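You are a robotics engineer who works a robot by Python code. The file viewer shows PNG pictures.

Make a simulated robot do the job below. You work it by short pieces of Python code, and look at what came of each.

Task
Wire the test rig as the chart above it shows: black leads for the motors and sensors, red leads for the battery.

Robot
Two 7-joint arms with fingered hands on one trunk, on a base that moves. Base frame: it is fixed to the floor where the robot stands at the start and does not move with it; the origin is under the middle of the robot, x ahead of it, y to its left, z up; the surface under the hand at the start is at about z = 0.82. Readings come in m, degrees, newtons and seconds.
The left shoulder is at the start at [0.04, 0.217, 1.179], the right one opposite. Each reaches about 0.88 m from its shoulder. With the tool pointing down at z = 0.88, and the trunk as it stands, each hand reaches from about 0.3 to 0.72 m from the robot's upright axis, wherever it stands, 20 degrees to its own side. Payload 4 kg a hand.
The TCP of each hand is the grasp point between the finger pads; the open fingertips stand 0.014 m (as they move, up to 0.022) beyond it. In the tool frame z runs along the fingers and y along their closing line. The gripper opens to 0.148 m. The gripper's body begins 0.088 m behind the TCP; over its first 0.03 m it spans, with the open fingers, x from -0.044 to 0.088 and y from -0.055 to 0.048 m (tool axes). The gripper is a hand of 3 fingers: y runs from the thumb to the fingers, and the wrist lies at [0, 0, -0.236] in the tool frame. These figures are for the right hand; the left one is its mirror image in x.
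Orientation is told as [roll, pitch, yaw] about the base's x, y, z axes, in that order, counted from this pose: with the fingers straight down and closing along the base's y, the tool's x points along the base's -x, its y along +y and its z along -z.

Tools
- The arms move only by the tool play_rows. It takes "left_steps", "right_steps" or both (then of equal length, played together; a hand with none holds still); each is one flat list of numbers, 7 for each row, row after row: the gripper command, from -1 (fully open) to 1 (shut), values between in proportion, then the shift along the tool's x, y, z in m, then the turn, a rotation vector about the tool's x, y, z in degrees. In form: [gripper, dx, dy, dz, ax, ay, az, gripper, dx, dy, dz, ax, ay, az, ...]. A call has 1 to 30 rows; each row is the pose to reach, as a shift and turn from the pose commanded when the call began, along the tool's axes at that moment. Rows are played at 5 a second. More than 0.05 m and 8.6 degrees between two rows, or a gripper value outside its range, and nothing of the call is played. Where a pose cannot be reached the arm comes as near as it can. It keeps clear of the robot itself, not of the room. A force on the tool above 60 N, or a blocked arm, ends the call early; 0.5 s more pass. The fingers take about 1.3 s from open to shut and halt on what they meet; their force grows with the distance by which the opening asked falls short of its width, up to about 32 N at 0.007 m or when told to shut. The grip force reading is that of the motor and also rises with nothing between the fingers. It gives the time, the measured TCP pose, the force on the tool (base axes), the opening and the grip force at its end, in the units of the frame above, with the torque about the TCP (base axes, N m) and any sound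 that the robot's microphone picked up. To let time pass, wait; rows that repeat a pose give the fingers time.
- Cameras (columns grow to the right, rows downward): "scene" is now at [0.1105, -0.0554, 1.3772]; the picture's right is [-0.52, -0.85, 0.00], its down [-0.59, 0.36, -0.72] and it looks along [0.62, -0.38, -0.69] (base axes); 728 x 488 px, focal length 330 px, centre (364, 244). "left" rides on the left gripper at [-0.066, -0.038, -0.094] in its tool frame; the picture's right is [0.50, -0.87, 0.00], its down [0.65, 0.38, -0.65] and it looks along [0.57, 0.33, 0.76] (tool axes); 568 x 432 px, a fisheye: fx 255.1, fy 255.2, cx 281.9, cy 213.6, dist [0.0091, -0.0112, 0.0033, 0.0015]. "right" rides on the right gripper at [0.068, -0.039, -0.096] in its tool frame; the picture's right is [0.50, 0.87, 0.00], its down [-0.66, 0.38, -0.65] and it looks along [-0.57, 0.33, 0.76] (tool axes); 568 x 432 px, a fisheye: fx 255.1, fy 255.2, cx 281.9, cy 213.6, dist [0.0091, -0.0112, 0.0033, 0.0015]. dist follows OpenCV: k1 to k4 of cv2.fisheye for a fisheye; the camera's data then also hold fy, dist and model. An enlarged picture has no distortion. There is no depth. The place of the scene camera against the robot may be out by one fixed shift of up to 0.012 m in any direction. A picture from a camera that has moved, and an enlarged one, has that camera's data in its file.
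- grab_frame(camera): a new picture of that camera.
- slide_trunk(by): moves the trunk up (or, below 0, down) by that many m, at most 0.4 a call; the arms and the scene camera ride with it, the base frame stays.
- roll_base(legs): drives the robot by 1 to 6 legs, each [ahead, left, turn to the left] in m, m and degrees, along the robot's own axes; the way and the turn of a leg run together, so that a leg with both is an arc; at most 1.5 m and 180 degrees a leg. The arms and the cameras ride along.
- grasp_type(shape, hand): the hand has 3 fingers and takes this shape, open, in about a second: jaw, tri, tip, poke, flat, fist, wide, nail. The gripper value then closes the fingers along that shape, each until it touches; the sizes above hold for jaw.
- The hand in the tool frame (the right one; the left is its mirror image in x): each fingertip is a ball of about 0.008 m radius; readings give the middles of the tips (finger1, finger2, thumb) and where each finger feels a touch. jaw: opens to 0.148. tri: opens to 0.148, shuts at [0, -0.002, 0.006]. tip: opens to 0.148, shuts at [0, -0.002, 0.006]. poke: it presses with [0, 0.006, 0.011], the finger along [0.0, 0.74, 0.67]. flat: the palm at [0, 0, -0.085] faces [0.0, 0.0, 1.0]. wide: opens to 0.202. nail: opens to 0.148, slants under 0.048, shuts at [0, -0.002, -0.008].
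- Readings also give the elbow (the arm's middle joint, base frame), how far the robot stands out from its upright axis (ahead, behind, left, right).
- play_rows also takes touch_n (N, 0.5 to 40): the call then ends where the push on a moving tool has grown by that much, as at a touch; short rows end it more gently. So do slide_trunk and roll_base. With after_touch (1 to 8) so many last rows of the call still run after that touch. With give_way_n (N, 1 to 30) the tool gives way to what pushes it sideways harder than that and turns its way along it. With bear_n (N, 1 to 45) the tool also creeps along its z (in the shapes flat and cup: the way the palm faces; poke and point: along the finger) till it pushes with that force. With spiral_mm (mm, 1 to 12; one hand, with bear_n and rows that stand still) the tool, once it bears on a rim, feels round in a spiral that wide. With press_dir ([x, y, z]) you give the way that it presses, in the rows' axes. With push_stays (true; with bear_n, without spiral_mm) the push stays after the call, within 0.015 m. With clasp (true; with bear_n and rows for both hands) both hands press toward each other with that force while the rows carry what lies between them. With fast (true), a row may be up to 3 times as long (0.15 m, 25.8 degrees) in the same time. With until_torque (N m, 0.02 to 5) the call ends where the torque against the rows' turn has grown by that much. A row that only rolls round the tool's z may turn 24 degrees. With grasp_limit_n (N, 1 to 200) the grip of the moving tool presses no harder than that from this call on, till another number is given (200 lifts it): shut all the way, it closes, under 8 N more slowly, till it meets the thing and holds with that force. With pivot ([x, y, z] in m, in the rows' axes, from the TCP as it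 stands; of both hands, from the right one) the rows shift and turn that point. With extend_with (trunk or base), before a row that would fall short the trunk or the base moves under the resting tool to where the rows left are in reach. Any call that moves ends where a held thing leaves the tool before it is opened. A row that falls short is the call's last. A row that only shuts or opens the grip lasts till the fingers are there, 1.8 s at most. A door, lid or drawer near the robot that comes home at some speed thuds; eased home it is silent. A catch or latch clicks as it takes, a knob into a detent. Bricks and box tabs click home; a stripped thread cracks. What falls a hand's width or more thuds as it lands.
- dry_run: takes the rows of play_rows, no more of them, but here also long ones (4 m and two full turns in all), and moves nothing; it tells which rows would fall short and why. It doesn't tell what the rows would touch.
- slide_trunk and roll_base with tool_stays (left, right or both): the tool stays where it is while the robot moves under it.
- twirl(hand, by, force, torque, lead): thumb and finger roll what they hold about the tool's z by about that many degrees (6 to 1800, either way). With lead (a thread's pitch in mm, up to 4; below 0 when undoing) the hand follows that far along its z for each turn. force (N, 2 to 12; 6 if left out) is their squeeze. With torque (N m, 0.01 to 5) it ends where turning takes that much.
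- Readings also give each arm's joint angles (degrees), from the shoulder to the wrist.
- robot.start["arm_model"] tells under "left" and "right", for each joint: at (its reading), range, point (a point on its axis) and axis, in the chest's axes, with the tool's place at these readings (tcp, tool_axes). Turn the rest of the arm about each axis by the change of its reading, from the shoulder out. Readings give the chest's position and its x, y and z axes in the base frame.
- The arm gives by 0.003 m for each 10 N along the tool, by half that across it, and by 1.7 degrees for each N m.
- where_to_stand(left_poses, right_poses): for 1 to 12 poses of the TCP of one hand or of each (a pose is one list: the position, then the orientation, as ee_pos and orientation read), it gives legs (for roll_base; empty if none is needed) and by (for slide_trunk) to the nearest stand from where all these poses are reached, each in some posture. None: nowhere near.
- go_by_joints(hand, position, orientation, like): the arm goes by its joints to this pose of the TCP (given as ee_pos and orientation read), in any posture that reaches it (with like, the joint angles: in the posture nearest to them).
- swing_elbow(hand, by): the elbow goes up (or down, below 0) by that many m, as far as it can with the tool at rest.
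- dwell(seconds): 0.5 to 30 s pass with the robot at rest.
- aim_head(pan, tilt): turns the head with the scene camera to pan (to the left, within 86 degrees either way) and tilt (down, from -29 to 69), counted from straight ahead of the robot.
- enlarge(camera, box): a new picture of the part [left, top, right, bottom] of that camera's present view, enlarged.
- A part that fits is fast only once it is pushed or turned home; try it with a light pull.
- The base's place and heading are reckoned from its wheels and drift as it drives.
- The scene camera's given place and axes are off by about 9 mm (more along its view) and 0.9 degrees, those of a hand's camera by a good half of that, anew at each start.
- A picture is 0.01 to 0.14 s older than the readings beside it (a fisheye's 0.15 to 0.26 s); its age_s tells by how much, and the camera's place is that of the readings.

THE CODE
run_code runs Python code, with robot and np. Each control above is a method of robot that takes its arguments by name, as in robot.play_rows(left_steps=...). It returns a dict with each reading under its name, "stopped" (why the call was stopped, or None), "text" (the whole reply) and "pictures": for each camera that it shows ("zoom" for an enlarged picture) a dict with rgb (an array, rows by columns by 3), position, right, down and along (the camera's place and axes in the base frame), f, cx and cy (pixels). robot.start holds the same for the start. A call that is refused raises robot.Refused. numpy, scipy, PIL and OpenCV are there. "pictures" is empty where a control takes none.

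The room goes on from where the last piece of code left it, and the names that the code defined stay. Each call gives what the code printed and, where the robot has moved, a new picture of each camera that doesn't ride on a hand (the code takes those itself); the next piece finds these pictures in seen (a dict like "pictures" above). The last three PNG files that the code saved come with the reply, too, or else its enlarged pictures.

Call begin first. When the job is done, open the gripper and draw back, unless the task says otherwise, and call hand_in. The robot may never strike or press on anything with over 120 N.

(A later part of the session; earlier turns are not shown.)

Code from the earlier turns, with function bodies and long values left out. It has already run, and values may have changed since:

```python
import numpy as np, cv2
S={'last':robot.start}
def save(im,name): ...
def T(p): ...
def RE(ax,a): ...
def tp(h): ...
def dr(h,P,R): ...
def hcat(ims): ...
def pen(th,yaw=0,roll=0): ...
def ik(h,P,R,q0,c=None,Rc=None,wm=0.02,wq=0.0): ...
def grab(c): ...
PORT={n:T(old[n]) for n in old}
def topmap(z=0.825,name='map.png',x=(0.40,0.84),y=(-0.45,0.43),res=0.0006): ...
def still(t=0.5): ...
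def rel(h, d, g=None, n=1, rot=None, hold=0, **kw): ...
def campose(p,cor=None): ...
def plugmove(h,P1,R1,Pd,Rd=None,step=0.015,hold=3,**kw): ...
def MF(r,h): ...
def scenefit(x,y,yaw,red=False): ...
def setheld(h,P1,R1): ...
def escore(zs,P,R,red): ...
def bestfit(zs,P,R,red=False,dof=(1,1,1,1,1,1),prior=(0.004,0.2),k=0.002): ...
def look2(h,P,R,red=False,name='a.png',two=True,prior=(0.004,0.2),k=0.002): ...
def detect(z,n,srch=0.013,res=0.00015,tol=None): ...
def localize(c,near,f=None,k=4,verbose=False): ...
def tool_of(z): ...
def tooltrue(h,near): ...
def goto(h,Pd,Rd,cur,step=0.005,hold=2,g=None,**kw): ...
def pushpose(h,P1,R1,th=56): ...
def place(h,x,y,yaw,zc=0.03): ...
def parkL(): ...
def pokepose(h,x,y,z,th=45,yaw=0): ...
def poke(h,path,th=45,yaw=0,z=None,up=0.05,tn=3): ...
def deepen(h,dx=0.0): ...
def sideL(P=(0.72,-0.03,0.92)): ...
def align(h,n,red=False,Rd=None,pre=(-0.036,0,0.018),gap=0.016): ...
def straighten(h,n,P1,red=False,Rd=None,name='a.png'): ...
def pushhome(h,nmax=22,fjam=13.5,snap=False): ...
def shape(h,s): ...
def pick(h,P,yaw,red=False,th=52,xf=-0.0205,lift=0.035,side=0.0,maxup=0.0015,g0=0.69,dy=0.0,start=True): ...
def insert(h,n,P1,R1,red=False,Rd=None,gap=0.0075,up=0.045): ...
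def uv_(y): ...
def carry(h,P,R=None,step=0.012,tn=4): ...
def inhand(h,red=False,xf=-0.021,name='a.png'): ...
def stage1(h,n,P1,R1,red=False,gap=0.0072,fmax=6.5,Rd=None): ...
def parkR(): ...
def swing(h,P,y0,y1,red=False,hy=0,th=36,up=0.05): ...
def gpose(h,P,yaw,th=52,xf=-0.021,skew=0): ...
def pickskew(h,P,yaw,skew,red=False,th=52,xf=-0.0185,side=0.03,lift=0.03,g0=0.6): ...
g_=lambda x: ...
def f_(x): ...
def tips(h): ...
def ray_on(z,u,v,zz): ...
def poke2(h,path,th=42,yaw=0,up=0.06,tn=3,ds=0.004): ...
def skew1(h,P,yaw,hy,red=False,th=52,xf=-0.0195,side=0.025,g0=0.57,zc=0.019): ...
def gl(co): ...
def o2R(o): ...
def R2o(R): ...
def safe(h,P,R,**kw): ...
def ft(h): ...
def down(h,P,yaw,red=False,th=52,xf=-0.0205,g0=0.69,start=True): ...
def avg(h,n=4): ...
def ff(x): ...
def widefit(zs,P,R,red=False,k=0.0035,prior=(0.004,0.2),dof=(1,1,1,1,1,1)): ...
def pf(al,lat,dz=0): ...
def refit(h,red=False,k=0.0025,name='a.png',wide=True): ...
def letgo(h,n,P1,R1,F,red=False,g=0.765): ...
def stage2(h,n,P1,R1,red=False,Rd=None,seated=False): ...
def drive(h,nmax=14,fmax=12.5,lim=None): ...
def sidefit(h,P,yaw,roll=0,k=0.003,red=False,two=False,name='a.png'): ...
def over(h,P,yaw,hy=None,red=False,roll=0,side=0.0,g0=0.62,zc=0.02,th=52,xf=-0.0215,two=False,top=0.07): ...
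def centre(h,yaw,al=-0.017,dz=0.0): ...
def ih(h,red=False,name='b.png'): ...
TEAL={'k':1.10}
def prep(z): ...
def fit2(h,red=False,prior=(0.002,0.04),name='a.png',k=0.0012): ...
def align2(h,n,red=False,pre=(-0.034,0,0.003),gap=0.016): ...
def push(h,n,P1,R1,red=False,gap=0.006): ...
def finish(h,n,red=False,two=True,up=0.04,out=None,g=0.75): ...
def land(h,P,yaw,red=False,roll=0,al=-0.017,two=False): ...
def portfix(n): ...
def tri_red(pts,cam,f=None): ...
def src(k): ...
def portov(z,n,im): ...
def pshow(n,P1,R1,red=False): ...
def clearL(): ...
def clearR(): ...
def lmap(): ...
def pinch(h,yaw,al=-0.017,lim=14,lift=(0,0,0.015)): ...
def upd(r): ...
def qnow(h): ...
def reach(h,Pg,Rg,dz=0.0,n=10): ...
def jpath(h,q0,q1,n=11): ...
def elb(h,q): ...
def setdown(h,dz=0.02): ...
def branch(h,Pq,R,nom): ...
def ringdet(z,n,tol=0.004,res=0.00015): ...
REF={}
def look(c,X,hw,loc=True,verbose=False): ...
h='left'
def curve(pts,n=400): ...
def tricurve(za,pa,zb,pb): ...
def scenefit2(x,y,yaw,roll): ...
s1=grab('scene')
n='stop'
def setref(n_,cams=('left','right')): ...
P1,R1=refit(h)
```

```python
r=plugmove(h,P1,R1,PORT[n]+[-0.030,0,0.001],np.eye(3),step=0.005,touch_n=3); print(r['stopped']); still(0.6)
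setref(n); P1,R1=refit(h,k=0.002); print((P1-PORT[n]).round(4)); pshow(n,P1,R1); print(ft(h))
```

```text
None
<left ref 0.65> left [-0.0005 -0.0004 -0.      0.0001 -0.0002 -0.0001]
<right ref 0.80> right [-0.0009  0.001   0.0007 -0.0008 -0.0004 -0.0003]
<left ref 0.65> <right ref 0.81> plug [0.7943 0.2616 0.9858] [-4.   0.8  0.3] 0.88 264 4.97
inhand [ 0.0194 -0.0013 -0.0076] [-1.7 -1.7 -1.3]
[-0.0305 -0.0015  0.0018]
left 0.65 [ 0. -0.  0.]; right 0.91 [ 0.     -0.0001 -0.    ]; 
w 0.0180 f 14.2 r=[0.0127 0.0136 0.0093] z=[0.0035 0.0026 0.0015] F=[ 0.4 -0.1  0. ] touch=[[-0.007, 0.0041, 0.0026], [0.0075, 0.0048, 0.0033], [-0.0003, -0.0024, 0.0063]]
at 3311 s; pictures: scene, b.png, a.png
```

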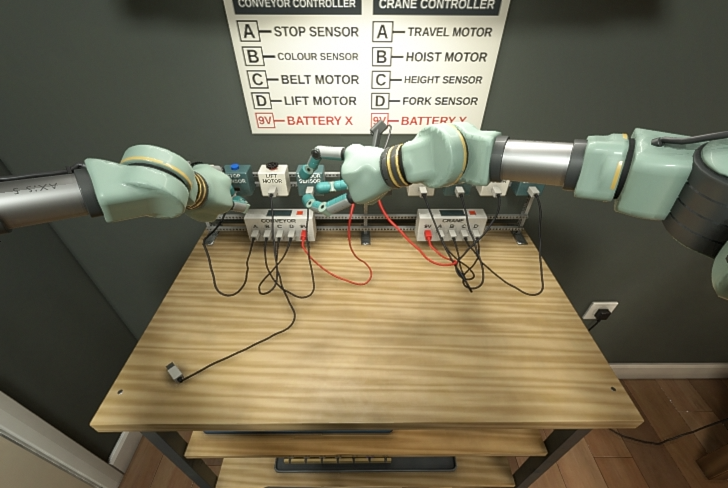

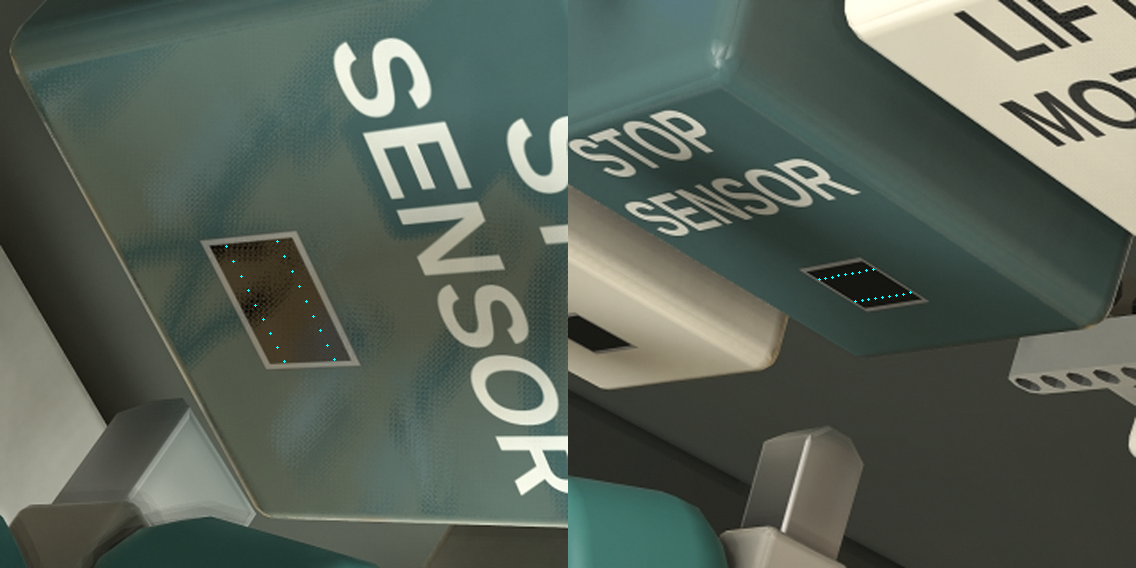

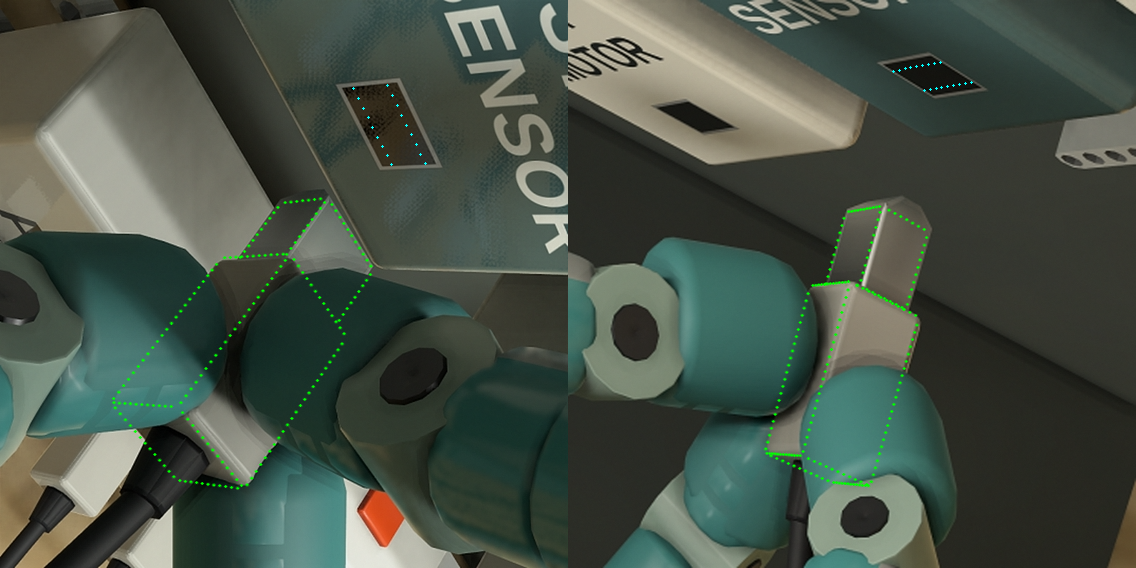

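```python
r=plugmove(h,P1,RE('x',1.0)@R1,PORT[n]+[-0.0175,0,0.0],np.eye(3),step=0.004,touch_n=3); print(r['stopped']); still(0.6)
REF['hold']=False; REF['min']=0.45
P1,R1=refit(h,k=0.0015); print((P1-PORT[n]).round(4),(P1+R1[:,0]*0.012-PORT[n]).round(4)); pshow(n,P1,R1); print(ft(h))
```

```text
None
<left ref 0.69> <right ref 0.71> plug [0.807  0.2627 0.9845] [-0.8  1.5 -0. ] 0.83 272 4.94
inhand [ 0.02   -0.002  -0.0087] [-1.6 -0.2 -1.3]
[-0.0178 -0.0004  0.0005] [-0.0058 -0.0004  0.0002]
left 0.68 [0. 0. 0.]; right 0.82 [ 0. -0.  0.]; 
w 0.0175 f 13.6 r=[0.0127 0.0136 0.0093] z=[0.0035 0.0026 0.0015] F=[-0.4 -0.2 -0.2] touch=[[-0.0068, 0.0035, 0.0024], [0.0072, 0.0045, 0.0024], [-0.0006, -0.0025, 0.0062]]
at 3313 s; pictures: scene, a.png
```

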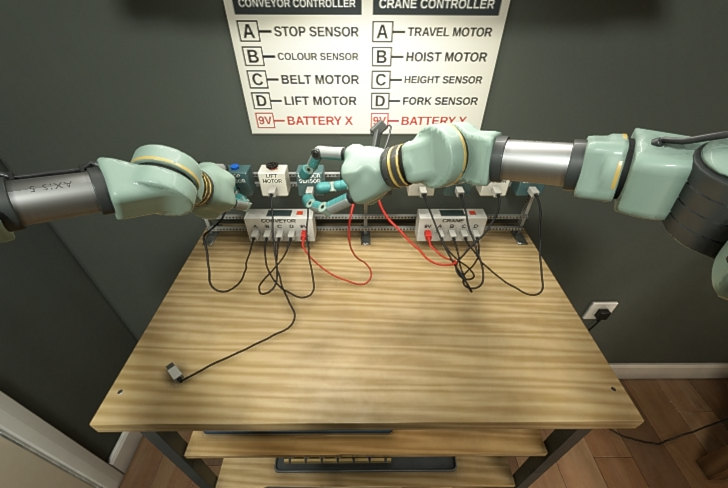

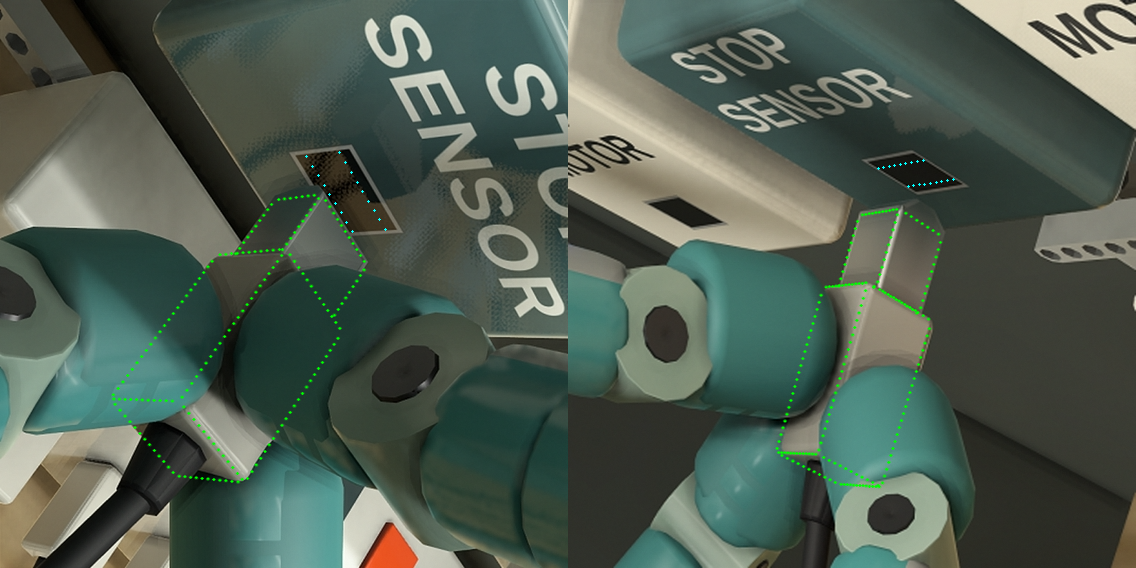

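```python
REF['hold']=True
snap,P1,R1=push(h,n,P1,R1)
```

```text
[(-0.2, -0.3, -0.3), (-0.1, -0.1, -0.2), (-0.1, 0.1, 0.2), (-0.1, 0.2, -0.2), (-0.2, -0.1, -0.0), (-0.0, -0.1, -0.3), (-0.2, 0.5, 0.1), (-1.3, -0.2, 0.1), (-1.9, 0.0, 0.2), (-3.2, 0.3, 0.1), (-2.2, 0.2, -0.3), (-2.9, -0.3, 0.3), (-2.9, -0.3, 0.3), (-4.5, -0.2, 0.2), (-5.4, -0.5, 0.1)] 0.0176
<left ref 0.16> <right ref 0.16> plug [0.8196 0.2636 0.9854] [-2.4  0.6  1.4] 0.86 181 4.45
in [-0.0052  0.0005  0.0014]
[heard snap ]
[(-6.8, -0.5, 0.4), (-7.9, -0.7, 0.3), (-8.5, -0.8, 0.8), (-9.9, -0.3, 0.8), (-8.2, -0.3, -0.3), (-7.8, -0.4, 1.0), 'snap', (-8.0, -0.4, 0.7), (-9.2, -0.2, 0.0)]
w 0.0171 f 24.3 r=[0.0118 0.0134 0.0065] z=[0.0026 0.004  0.0012] F=[-9.2 -0.2  0. ] touch=[[-0.0072, 0.0038, 0.0027], [0.0071, 0.0039, 0.0038], [0.0002, -0.0019, 0.0046]]
<left ref 0.07> <right ref 0.02> plug [0.8247 0.2626 0.9868] [ 0.4 -2.7  0.7] 0.9 107 4.15
snap True [-0.0001 -0.0005  0.0028]
at 3336 s; pictures: scene, b.png, a.png
```

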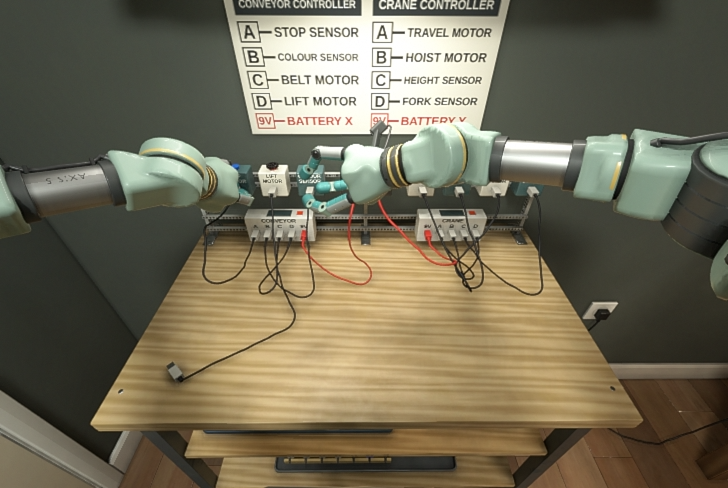

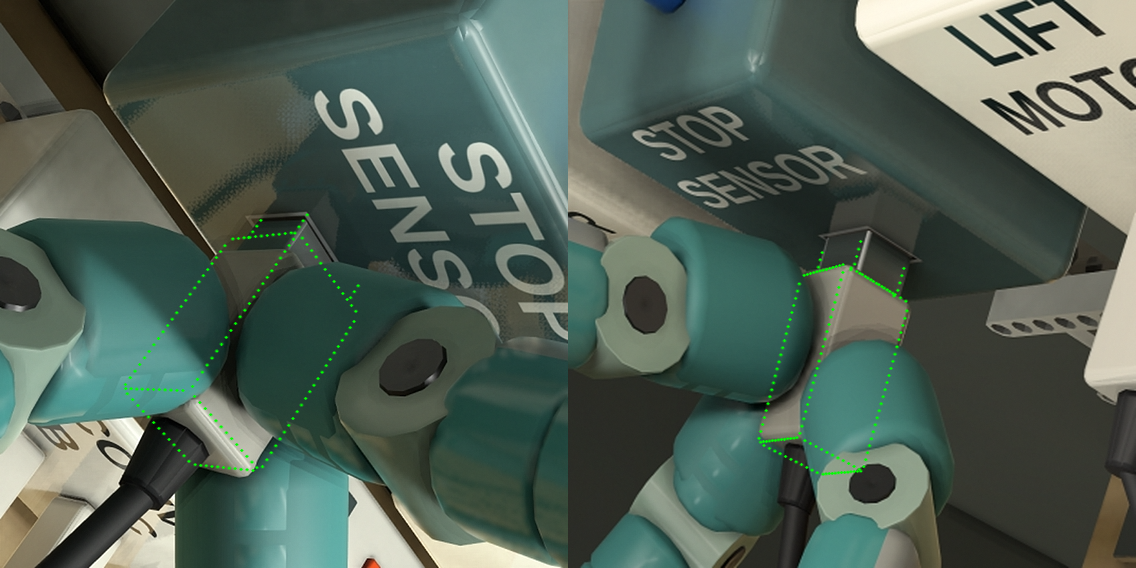

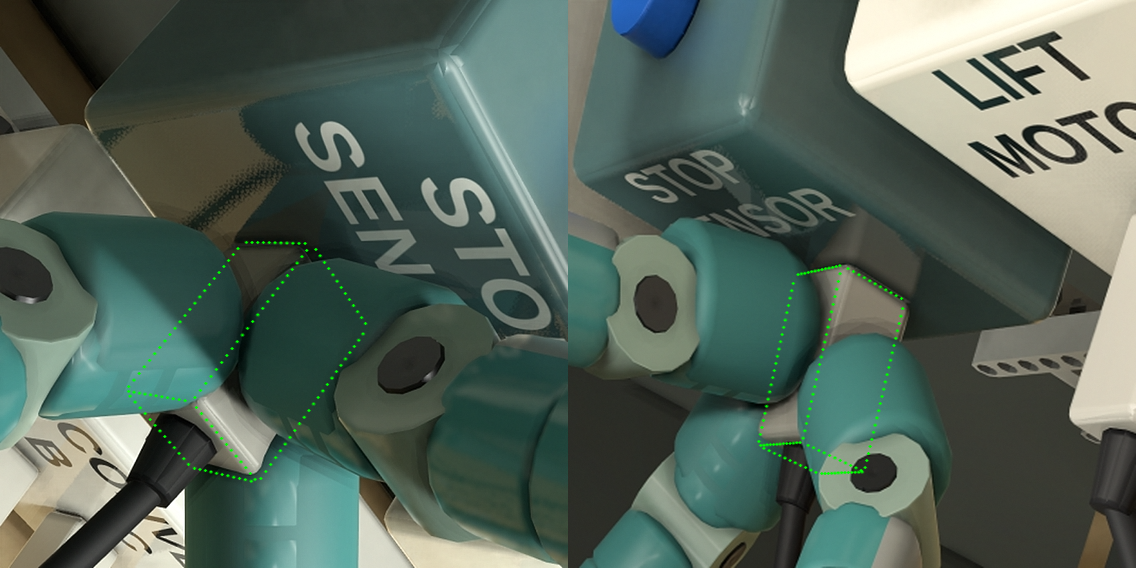

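```python
finish(h,n); TEAL['k']=1.10
r=rel(h,[-0.05,0,0.03],n=4,touch_n=3); print(r['stopped'],MF(r,h).round(1))
REF.clear()
zr=look('right',PORT[n]-[0.01,0,0],30,loc=False); zl=look('left',PORT[n]-[0.01,0,0],55,loc=False)
save(hcat([zl['rgb'],zr['rgb']]),'a.png')
```

```text
pull [-8.1, -5.4, -2.8, -2.2, -0.3, 2.3]
open [0.6 0.3 0.9] None
[ 0.4 -0.5 -0.2]
<left ref 0.06> <right ref 0.03> plug [0.8251 0.263  0.9853] [4.8 0.5 0.8] 0.91 282 5.33
stop gap [ 0.0003 -0.0001  0.0013]
None [-0.   0.4  0. ]
at 3347 s; pictures: scene, b.png, a.png
```

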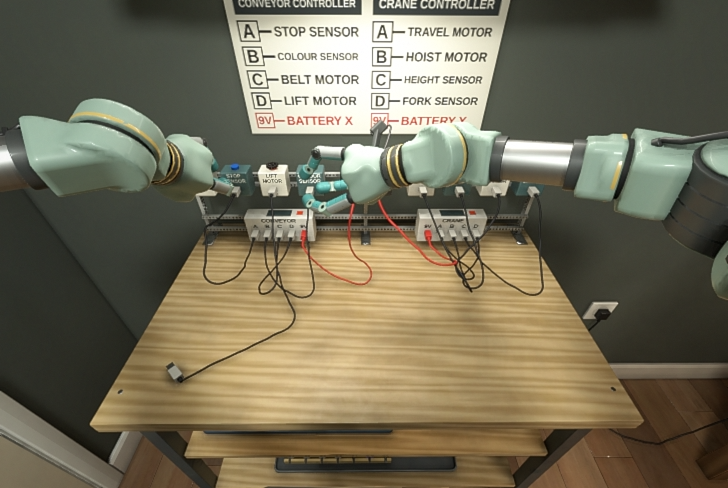

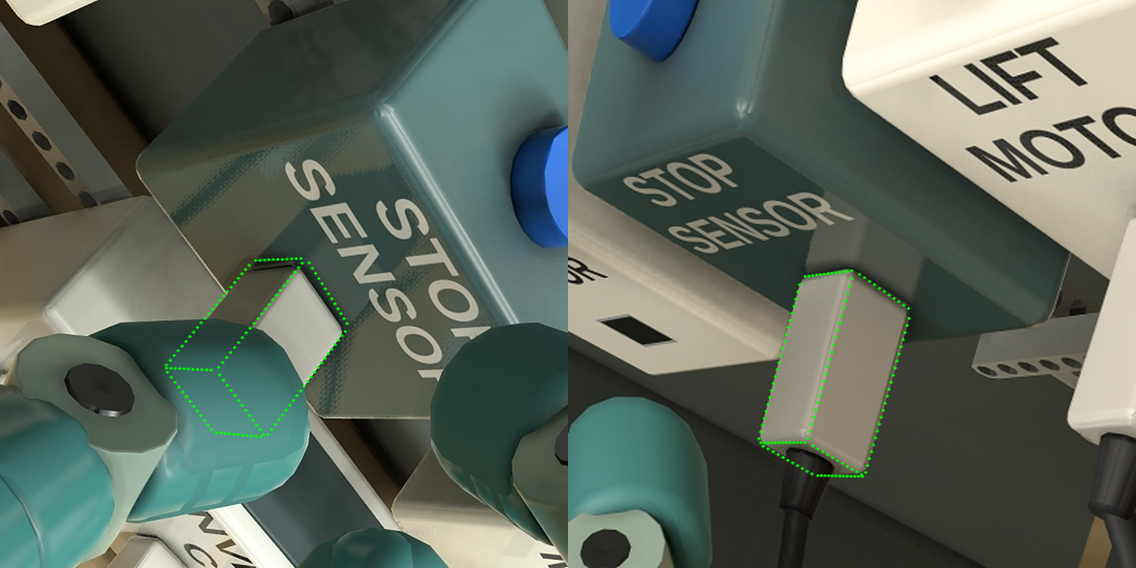

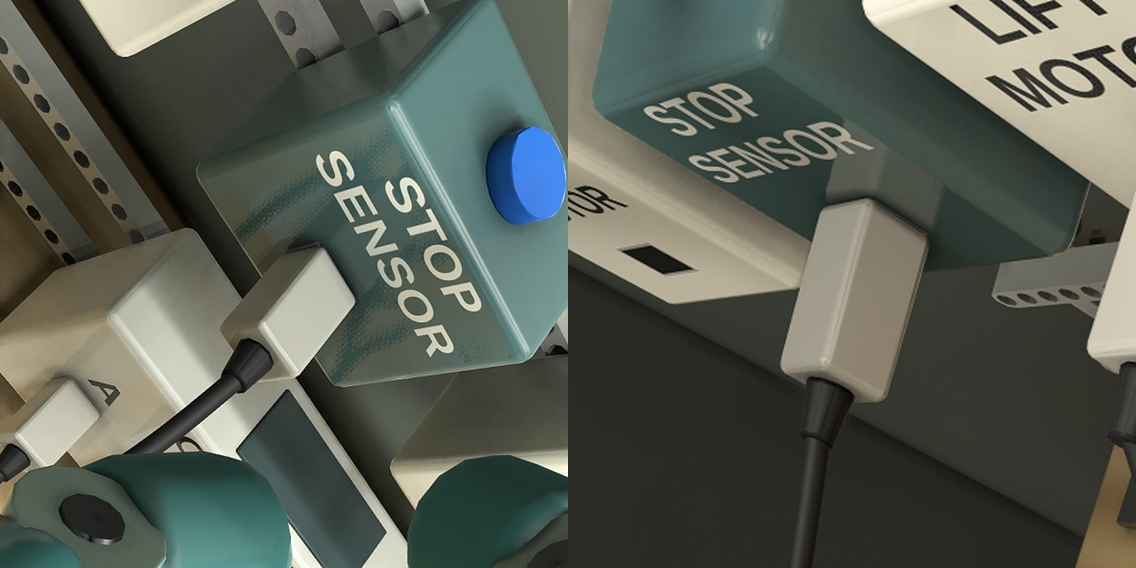

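```python
clearL(); still(0.5); print(qnow(h))
im=topmap(y=(0.05,0.43),x=(0.42,0.86),res=0.0005)
P,yaw,im=scenefit(0.508,0.322,48); save(im,'b.png')
Pg,Rg=gpose(h,P,yaw,52,-0.0215,-5); print(dr(h,Pg+[0,0,0.07],Rg)); print(ik(h,Pg,Rg,qnow(h)))
```

```text
[ 109.4   84.4  -98.4  115.6   79.6  -49.8 -133.3]
scene [0.5099 0.3232 0.825 ] [ 0.   0.  47.2] 0.91 125
left hand would fall short: row 5, 6, 7, 8 (row 5: joint 4 at its end (1 is at the shoulder); short by 0.012 m and 2.0 degrees; the last pose is in reach with the trunk moved by 0.05 m; with extend_with the robot looks for a place from which the rows are in reach)
left fingertips at the last pose, as now bent (base frame): [[0.567, 0.122, 0.899], [0.578, 0.094, 0.899], [0.587, 0.114, 0.919]]
(array([  88.11831061,   37.39011344, -131.43171473,  138.37724499,
         90.49760769, -146.03986409,   32.23534955]), np.float64(0.0005318293205954751), np.float64(5.622755010285346), array([0.42193212, 0.41889462, 1.1185543 ]))
at 3349 s; pictures: scene, map.png, b.png
```

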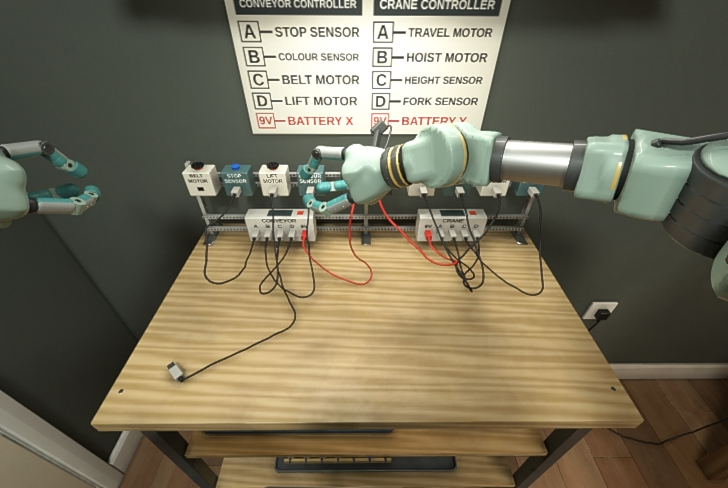

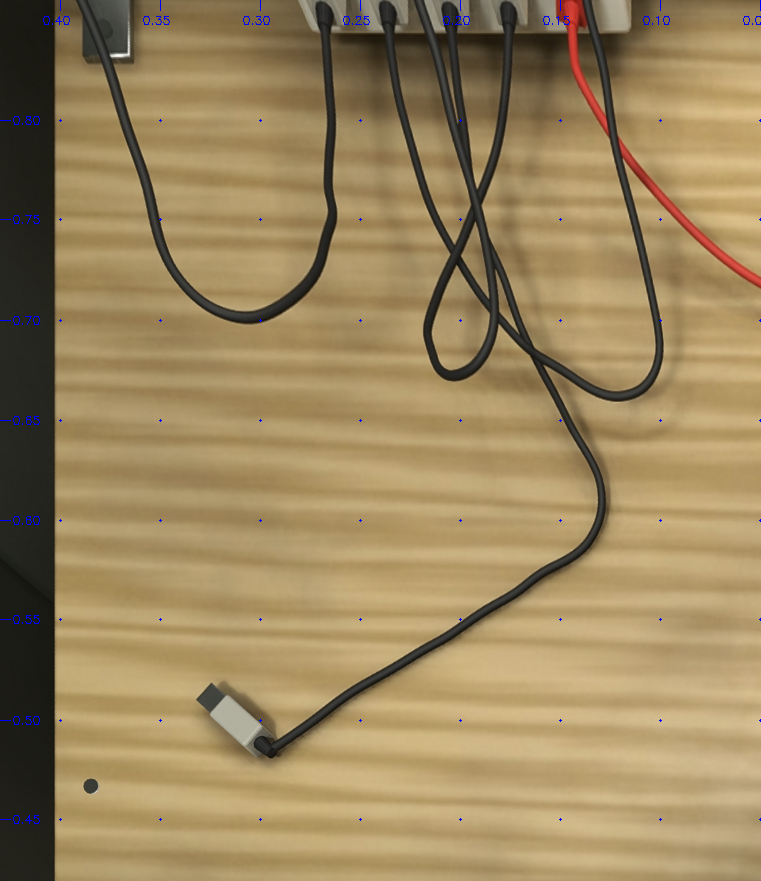

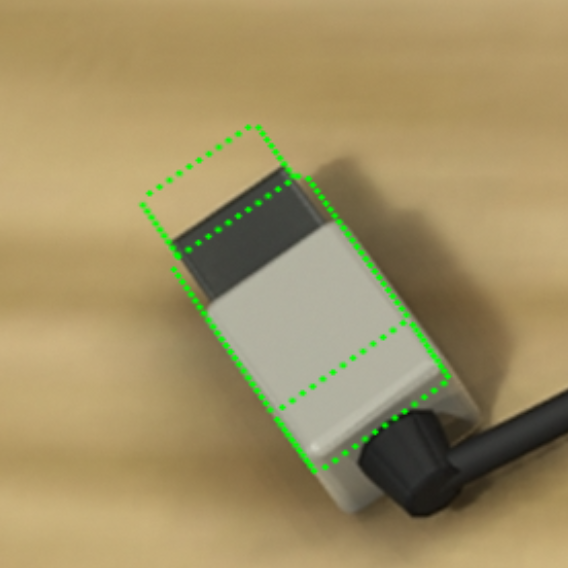

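```python
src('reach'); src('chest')
print([k for k in S['last'].keys() if 'chest' in k or 'trunk' in k], S['last'].get('chest_pos'))
r=robot.slide_trunk(by=0.07); upd(r); print(r['stopped'],r.get('chest_pos'))
still(0.5)
P,yaw,im=scenefit(0.504,0.317,47); save(im,'b.png')
Pg,Rg=gpose(h,P,yaw,52,-0.0215,-5); print(dr(h,Pg+[0,0,0.07],Rg)); print(ik(h,Pg,Rg,qnow(h))); print(tp('right')[0],tp('left')[0])
```

```text
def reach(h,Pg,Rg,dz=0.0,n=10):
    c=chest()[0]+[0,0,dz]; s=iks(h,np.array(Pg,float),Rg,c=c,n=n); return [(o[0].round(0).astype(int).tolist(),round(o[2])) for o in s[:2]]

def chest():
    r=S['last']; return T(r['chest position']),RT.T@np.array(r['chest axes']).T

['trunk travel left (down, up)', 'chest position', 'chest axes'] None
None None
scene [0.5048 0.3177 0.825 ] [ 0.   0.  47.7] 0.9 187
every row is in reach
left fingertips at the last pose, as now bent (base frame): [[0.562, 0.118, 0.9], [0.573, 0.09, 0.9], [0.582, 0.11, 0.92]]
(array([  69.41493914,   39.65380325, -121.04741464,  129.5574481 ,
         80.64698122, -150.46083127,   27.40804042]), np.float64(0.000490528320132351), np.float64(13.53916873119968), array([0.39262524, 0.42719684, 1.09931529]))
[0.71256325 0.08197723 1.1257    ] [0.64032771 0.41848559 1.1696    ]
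at 3351 s; pictures: scene, b.png
```

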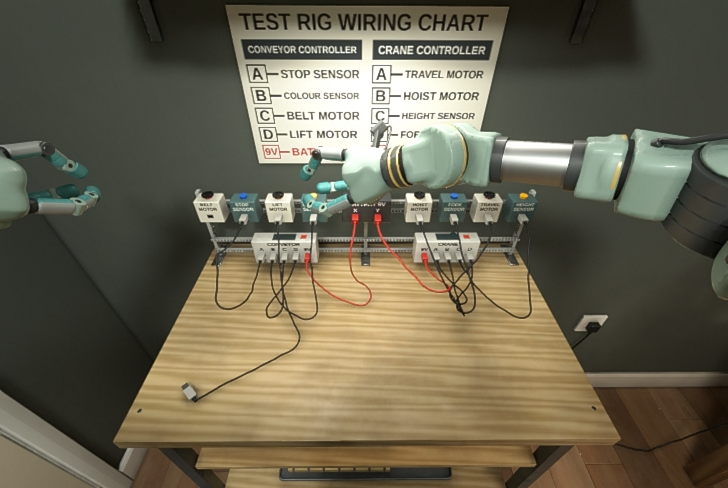

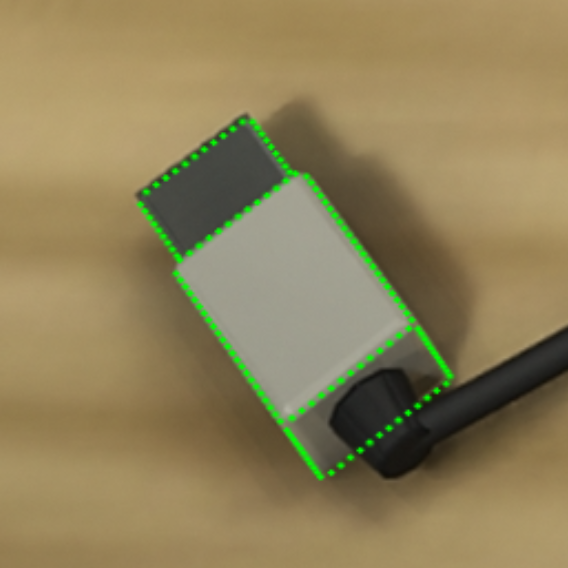

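```python
safe(h,[0.56,0.36,1.0],pen(52,20),step=0.025,g=0.62); print(qnow(h))
P,yaw=over(h,P,yaw,hy=47); print(qnow(h))
```

```text
[  89.3   69.3 -109.5  140.    53.  -102.2  -46. ]
fit [0.5062 0.3175 0.825 ] [ 0.   0.  47.9] 0.97 158 4.56 [-0.1  0.2  0.1]
 tips [[-0.0225, 0.0212, 0.021], [-0.022, -0.0177, 0.02]]
[  78.1   34.4 -129.6  130.    90.2 -148.5   38.1]
at 3359 s; pictures: scene, a.png
```

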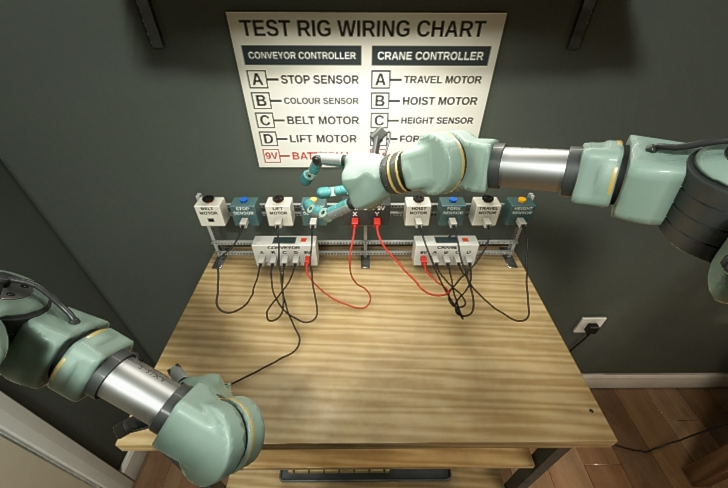

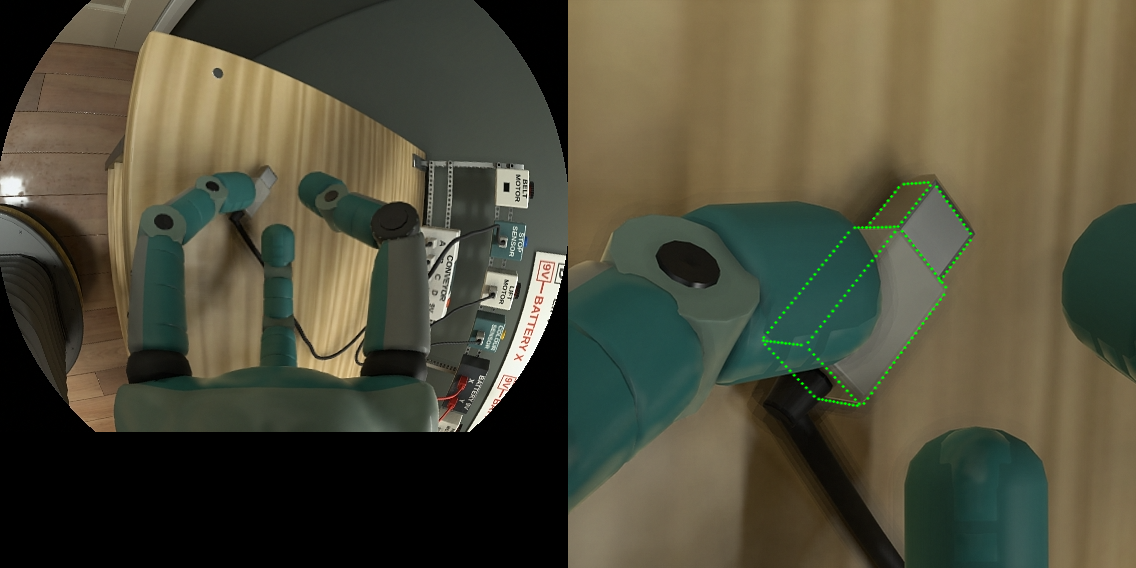

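```python
P,yaw=land(h,P,yaw,al=-0.0135); print(ft(h))
```

```text
STOP stopped in row 7 (left hand): the force on the tool changed by as much as was asked; the commanded pose now lies on the row's line, as far along as the tool got
fit [0.5063 0.3175 0.825 ] [ 0.   0.  47.9] 0.94 216 5.1 [-0.5  0.4  1.5]
 tips [[-0.014, 0.0202, 0.0017], [-0.0147, -0.0182, 0.0014]]
w 0.0282 f 0.0 r=[0.0228 0.022  0.0217] z=[0.0051 0.005  0.0066] F=[-0.5  0.4  1.5] touch=None
at 3362 s; pictures: scene, a.png
```

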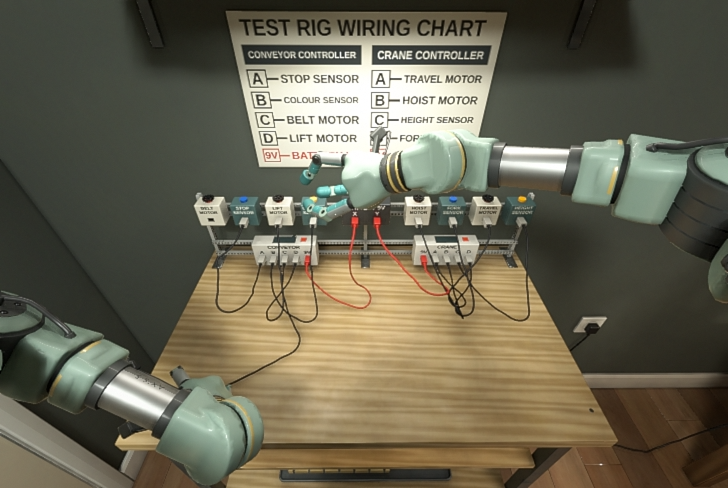

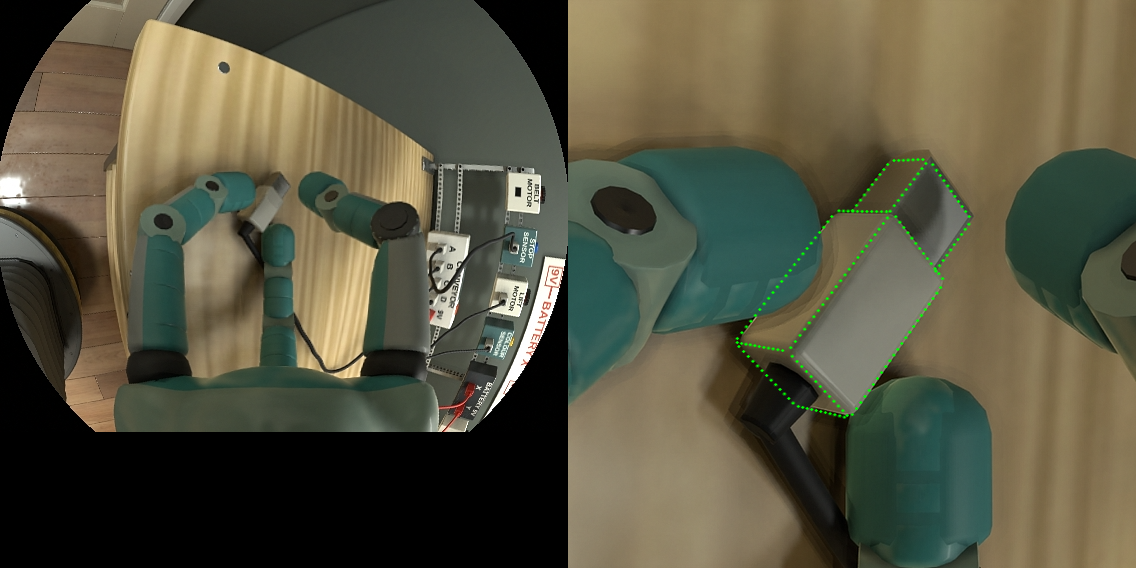

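```python
pinch(h,yaw,al=-0.016)
ih(h)
```

```text
STOP stopped in row 5 (left hand): the held thing left the tool; the commanded pose is now the measured one
STOP stopped in row 4 (left hand): the force on the tool changed by as much as was asked; the commanded pose now lies on the row's line, as far along as the tool got
w 0.0209 f 0.0 r=[0.0187 0.0179 0.0186] z=[0.0059 0.0068 0.0066] F=[-0.1 -0.4  0.9] touch=None
STOP stopped in row 4 (left hand): the force on the tool changed by as much as was asked; the commanded pose now lies on the row's line, as far along as the tool got
w 0.0162 f 0.1 r=[0.0157 0.0161 0.0159] z=[0.0058 0.0058 0.0066] F=[-0.5 -0.4  2. ] touch=[[-0.0069, 0.0083, 0.0051], [0.0069, 0.0078, 0.0057], None]
w 0.0119 f 13.9 r=[0.0117 0.012  0.0064] z=[0.0049 0.0052 0.0023] F=[-0.  -0.1  0.3] touch=[[-0.0069, 0.0024, 0.0046], [0.0069, 0.0024, 0.0045], [-0.0007, -0.0019, 0.0063]]
w 0.0119 f 14.4 r=[0.0117 0.012  0.0064] z=[0.0049 0.0052 0.0023] F=[ 0.3  0.  -0.3] touch=[[-0.0071, 0.0033, 0.0063], [0.0067, 0.0028, 0.0055], [0.0003, -0.0013, 0.0064]]
w 0.0119 f 14.0 r=[0.0117 0.012  0.0064] z=[0.0049 0.0052 0.0023] F=[0.5 0.3 0. ] touch=[[-0.0077, 0.0033, 0.0048], [0.006, 0.0026, 0.0048], [-0.0001, -0.0022, 0.0068]]
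0.94 109 4.28 inhand [ 0.0195 -0.0011 -0.0084] [ 0.1 -5.8  4.1]
at 3376 s; pictures: scene, b.png
```

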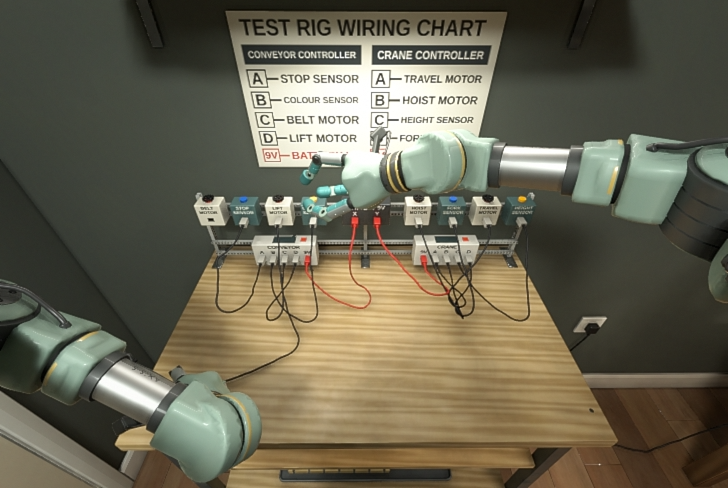

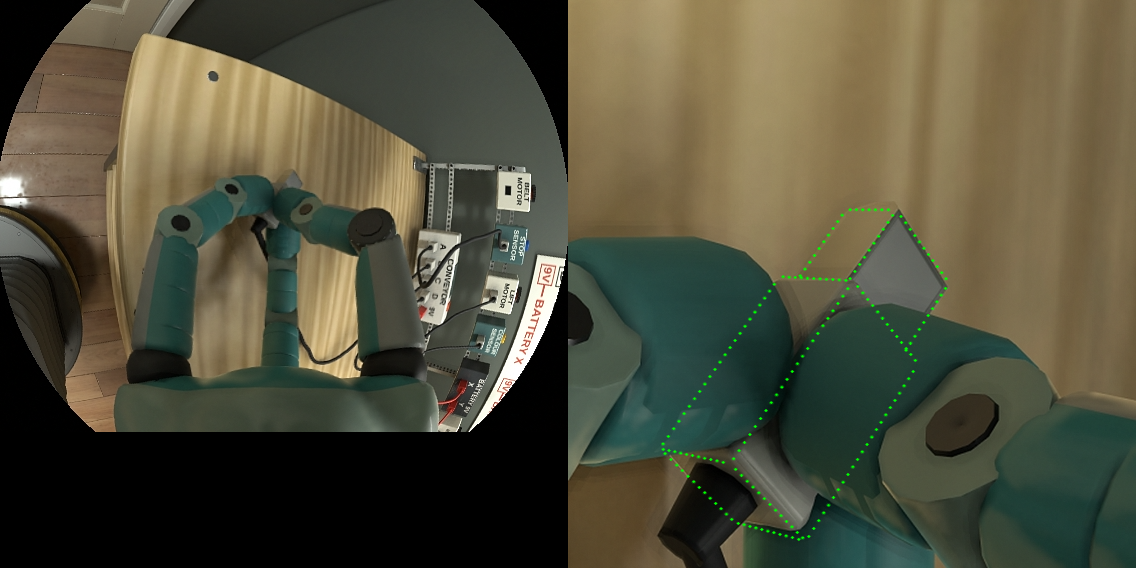

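```python
carry(h,[0.53,0.33,0.89],pen(52,30),step=0.008,tn=3); print(qnow(h))
carry(h,[0.62,0.355,0.975],pen(51,3),step=0.008,tn=3); print(qnow(h),ft(h))
s1=grab('scene')
carry(h,[0.745,0.345,0.997],pen(51,-3),step=0.006,tn=3); still(0.5); print(ft(h),qnow(h))
ih(h); save(s1['rgb'],'a.png')
```

```text
carry [0.53 0.33 0.89] [ 0.1  0.6 -0.5] 0.0119
[  80.9   51.5 -126.   134.9   53.9 -122.8   -6.9]
carry [0.62  0.355 0.975] [-0.7 -0.1  0.5] 0.0114
[  97.4   69.7 -121.7  124.9   38.   -63.3  -72.9] w 0.0114 f 14.4 r=[0.0117 0.0126 0.0064] z=[0.0049 0.0045 0.0023] F=[-0.7 -0.1  0.5] touch=[[-0.0078, 0.0028, 0.0048], [0.0066, 0.0027, 0.0052], [-0.0001, -0.0011, 0.0046]]
carry [0.745 0.345 0.997] [-0.3 -0.3 -0.3] 0.011
w 0.0110 f 14.7 r=[0.0117 0.0126 0.0055] z=[0.0049 0.0045 0.0021] F=[ 0.2 -0.  -0.1] touch=[[-0.0071, 0.0032, 0.005], [0.0066, 0.0033, 0.0051], [-0.0006, 0.0, 0.0052]] [ 100.1   55.7 -121.4   98.4   46.9  -42.   -92.2]
0.9 118 4.82 inhand [ 0.0193 -0.0008 -0.0093] [ 0.5 -4.2  4.7]
at 3390 s; pictures: scene, b.png, a.png
```

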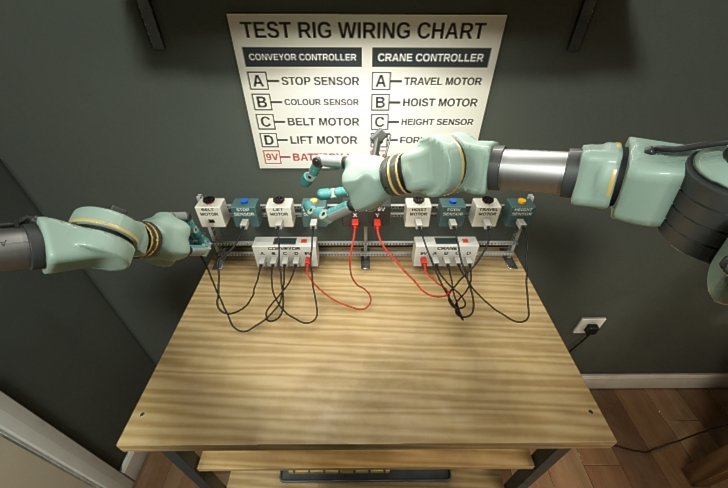

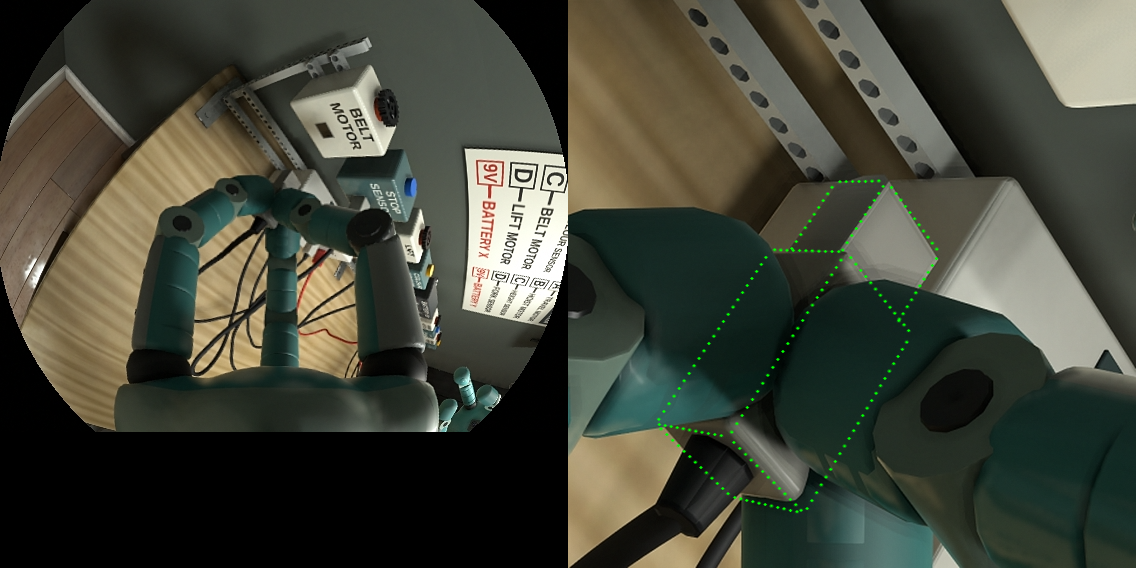

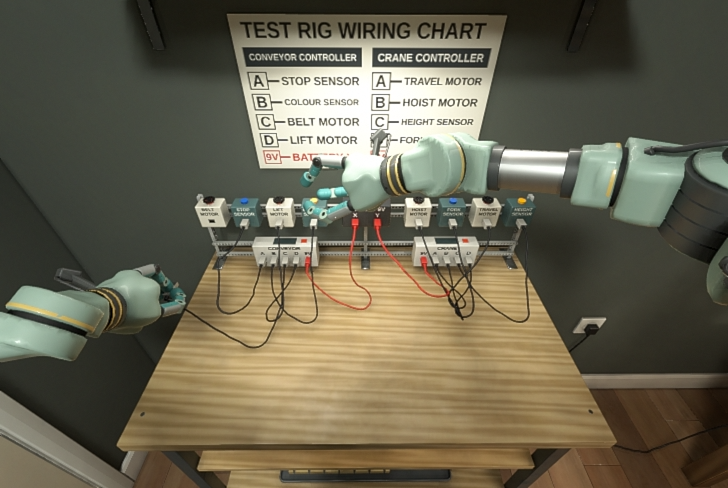

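```python
n='belt'
print(qnow('right')); print(dr('right',[0.712,0.15,1.06],pen(65,65))); print(ik('right',np.array([0.712,0.15,1.06]),pen(65,65),qnow('right')))
safe('right',[0.712,0.15,1.06],pen(65,65),step=0.015); still(0.6); print(qnow('right'))
REF.clear(); setref(n)
P1,R1=refit(h); print((P1-PORT[n]).round(4))
```

```text
[  97.5   22.5 -103.3   84.8  -69.4   18.5  -23.8]
every row is in reach
right fingertips at the last pose, as now bent (base frame): [[0.733, -0.128, 1.047], [0.706, -0.1, 1.047], [0.729, -0.103, 1.078]]
(array([  79.74146643,   13.64925321,  -86.42211913,   77.22983629,
       -101.34118899,   27.57957451,  -13.202106  ]), np.float64(8.910267002921924e-05), np.float64(36.64925320755978), array([ 0.46735775, -0.27609553,  1.17114148]))
[  93.6   11.7 -110.    77.8  -71.4    8.2  -15.7]
<left ref 0.82> left [-0.      0.0005  0.0002 -0.0002 -0.      0.    ]
<right ref 1.06> right [-0.0005  0.0007  0.0005 -0.0005 -0.0003 -0.0002]
<left ref 0.43> <right ref 0.00> plug [0.7651 0.3431 0.9853] [ 1.   1.4 -3.7] 0.92 276 4.94
inhand [ 0.0205 -0.0014 -0.0109] [ 1.  -3.3 -0.9]
[-0.0597  0.002   0.0013]
at 3394 s; pictures: scene, b.png, a.png
```

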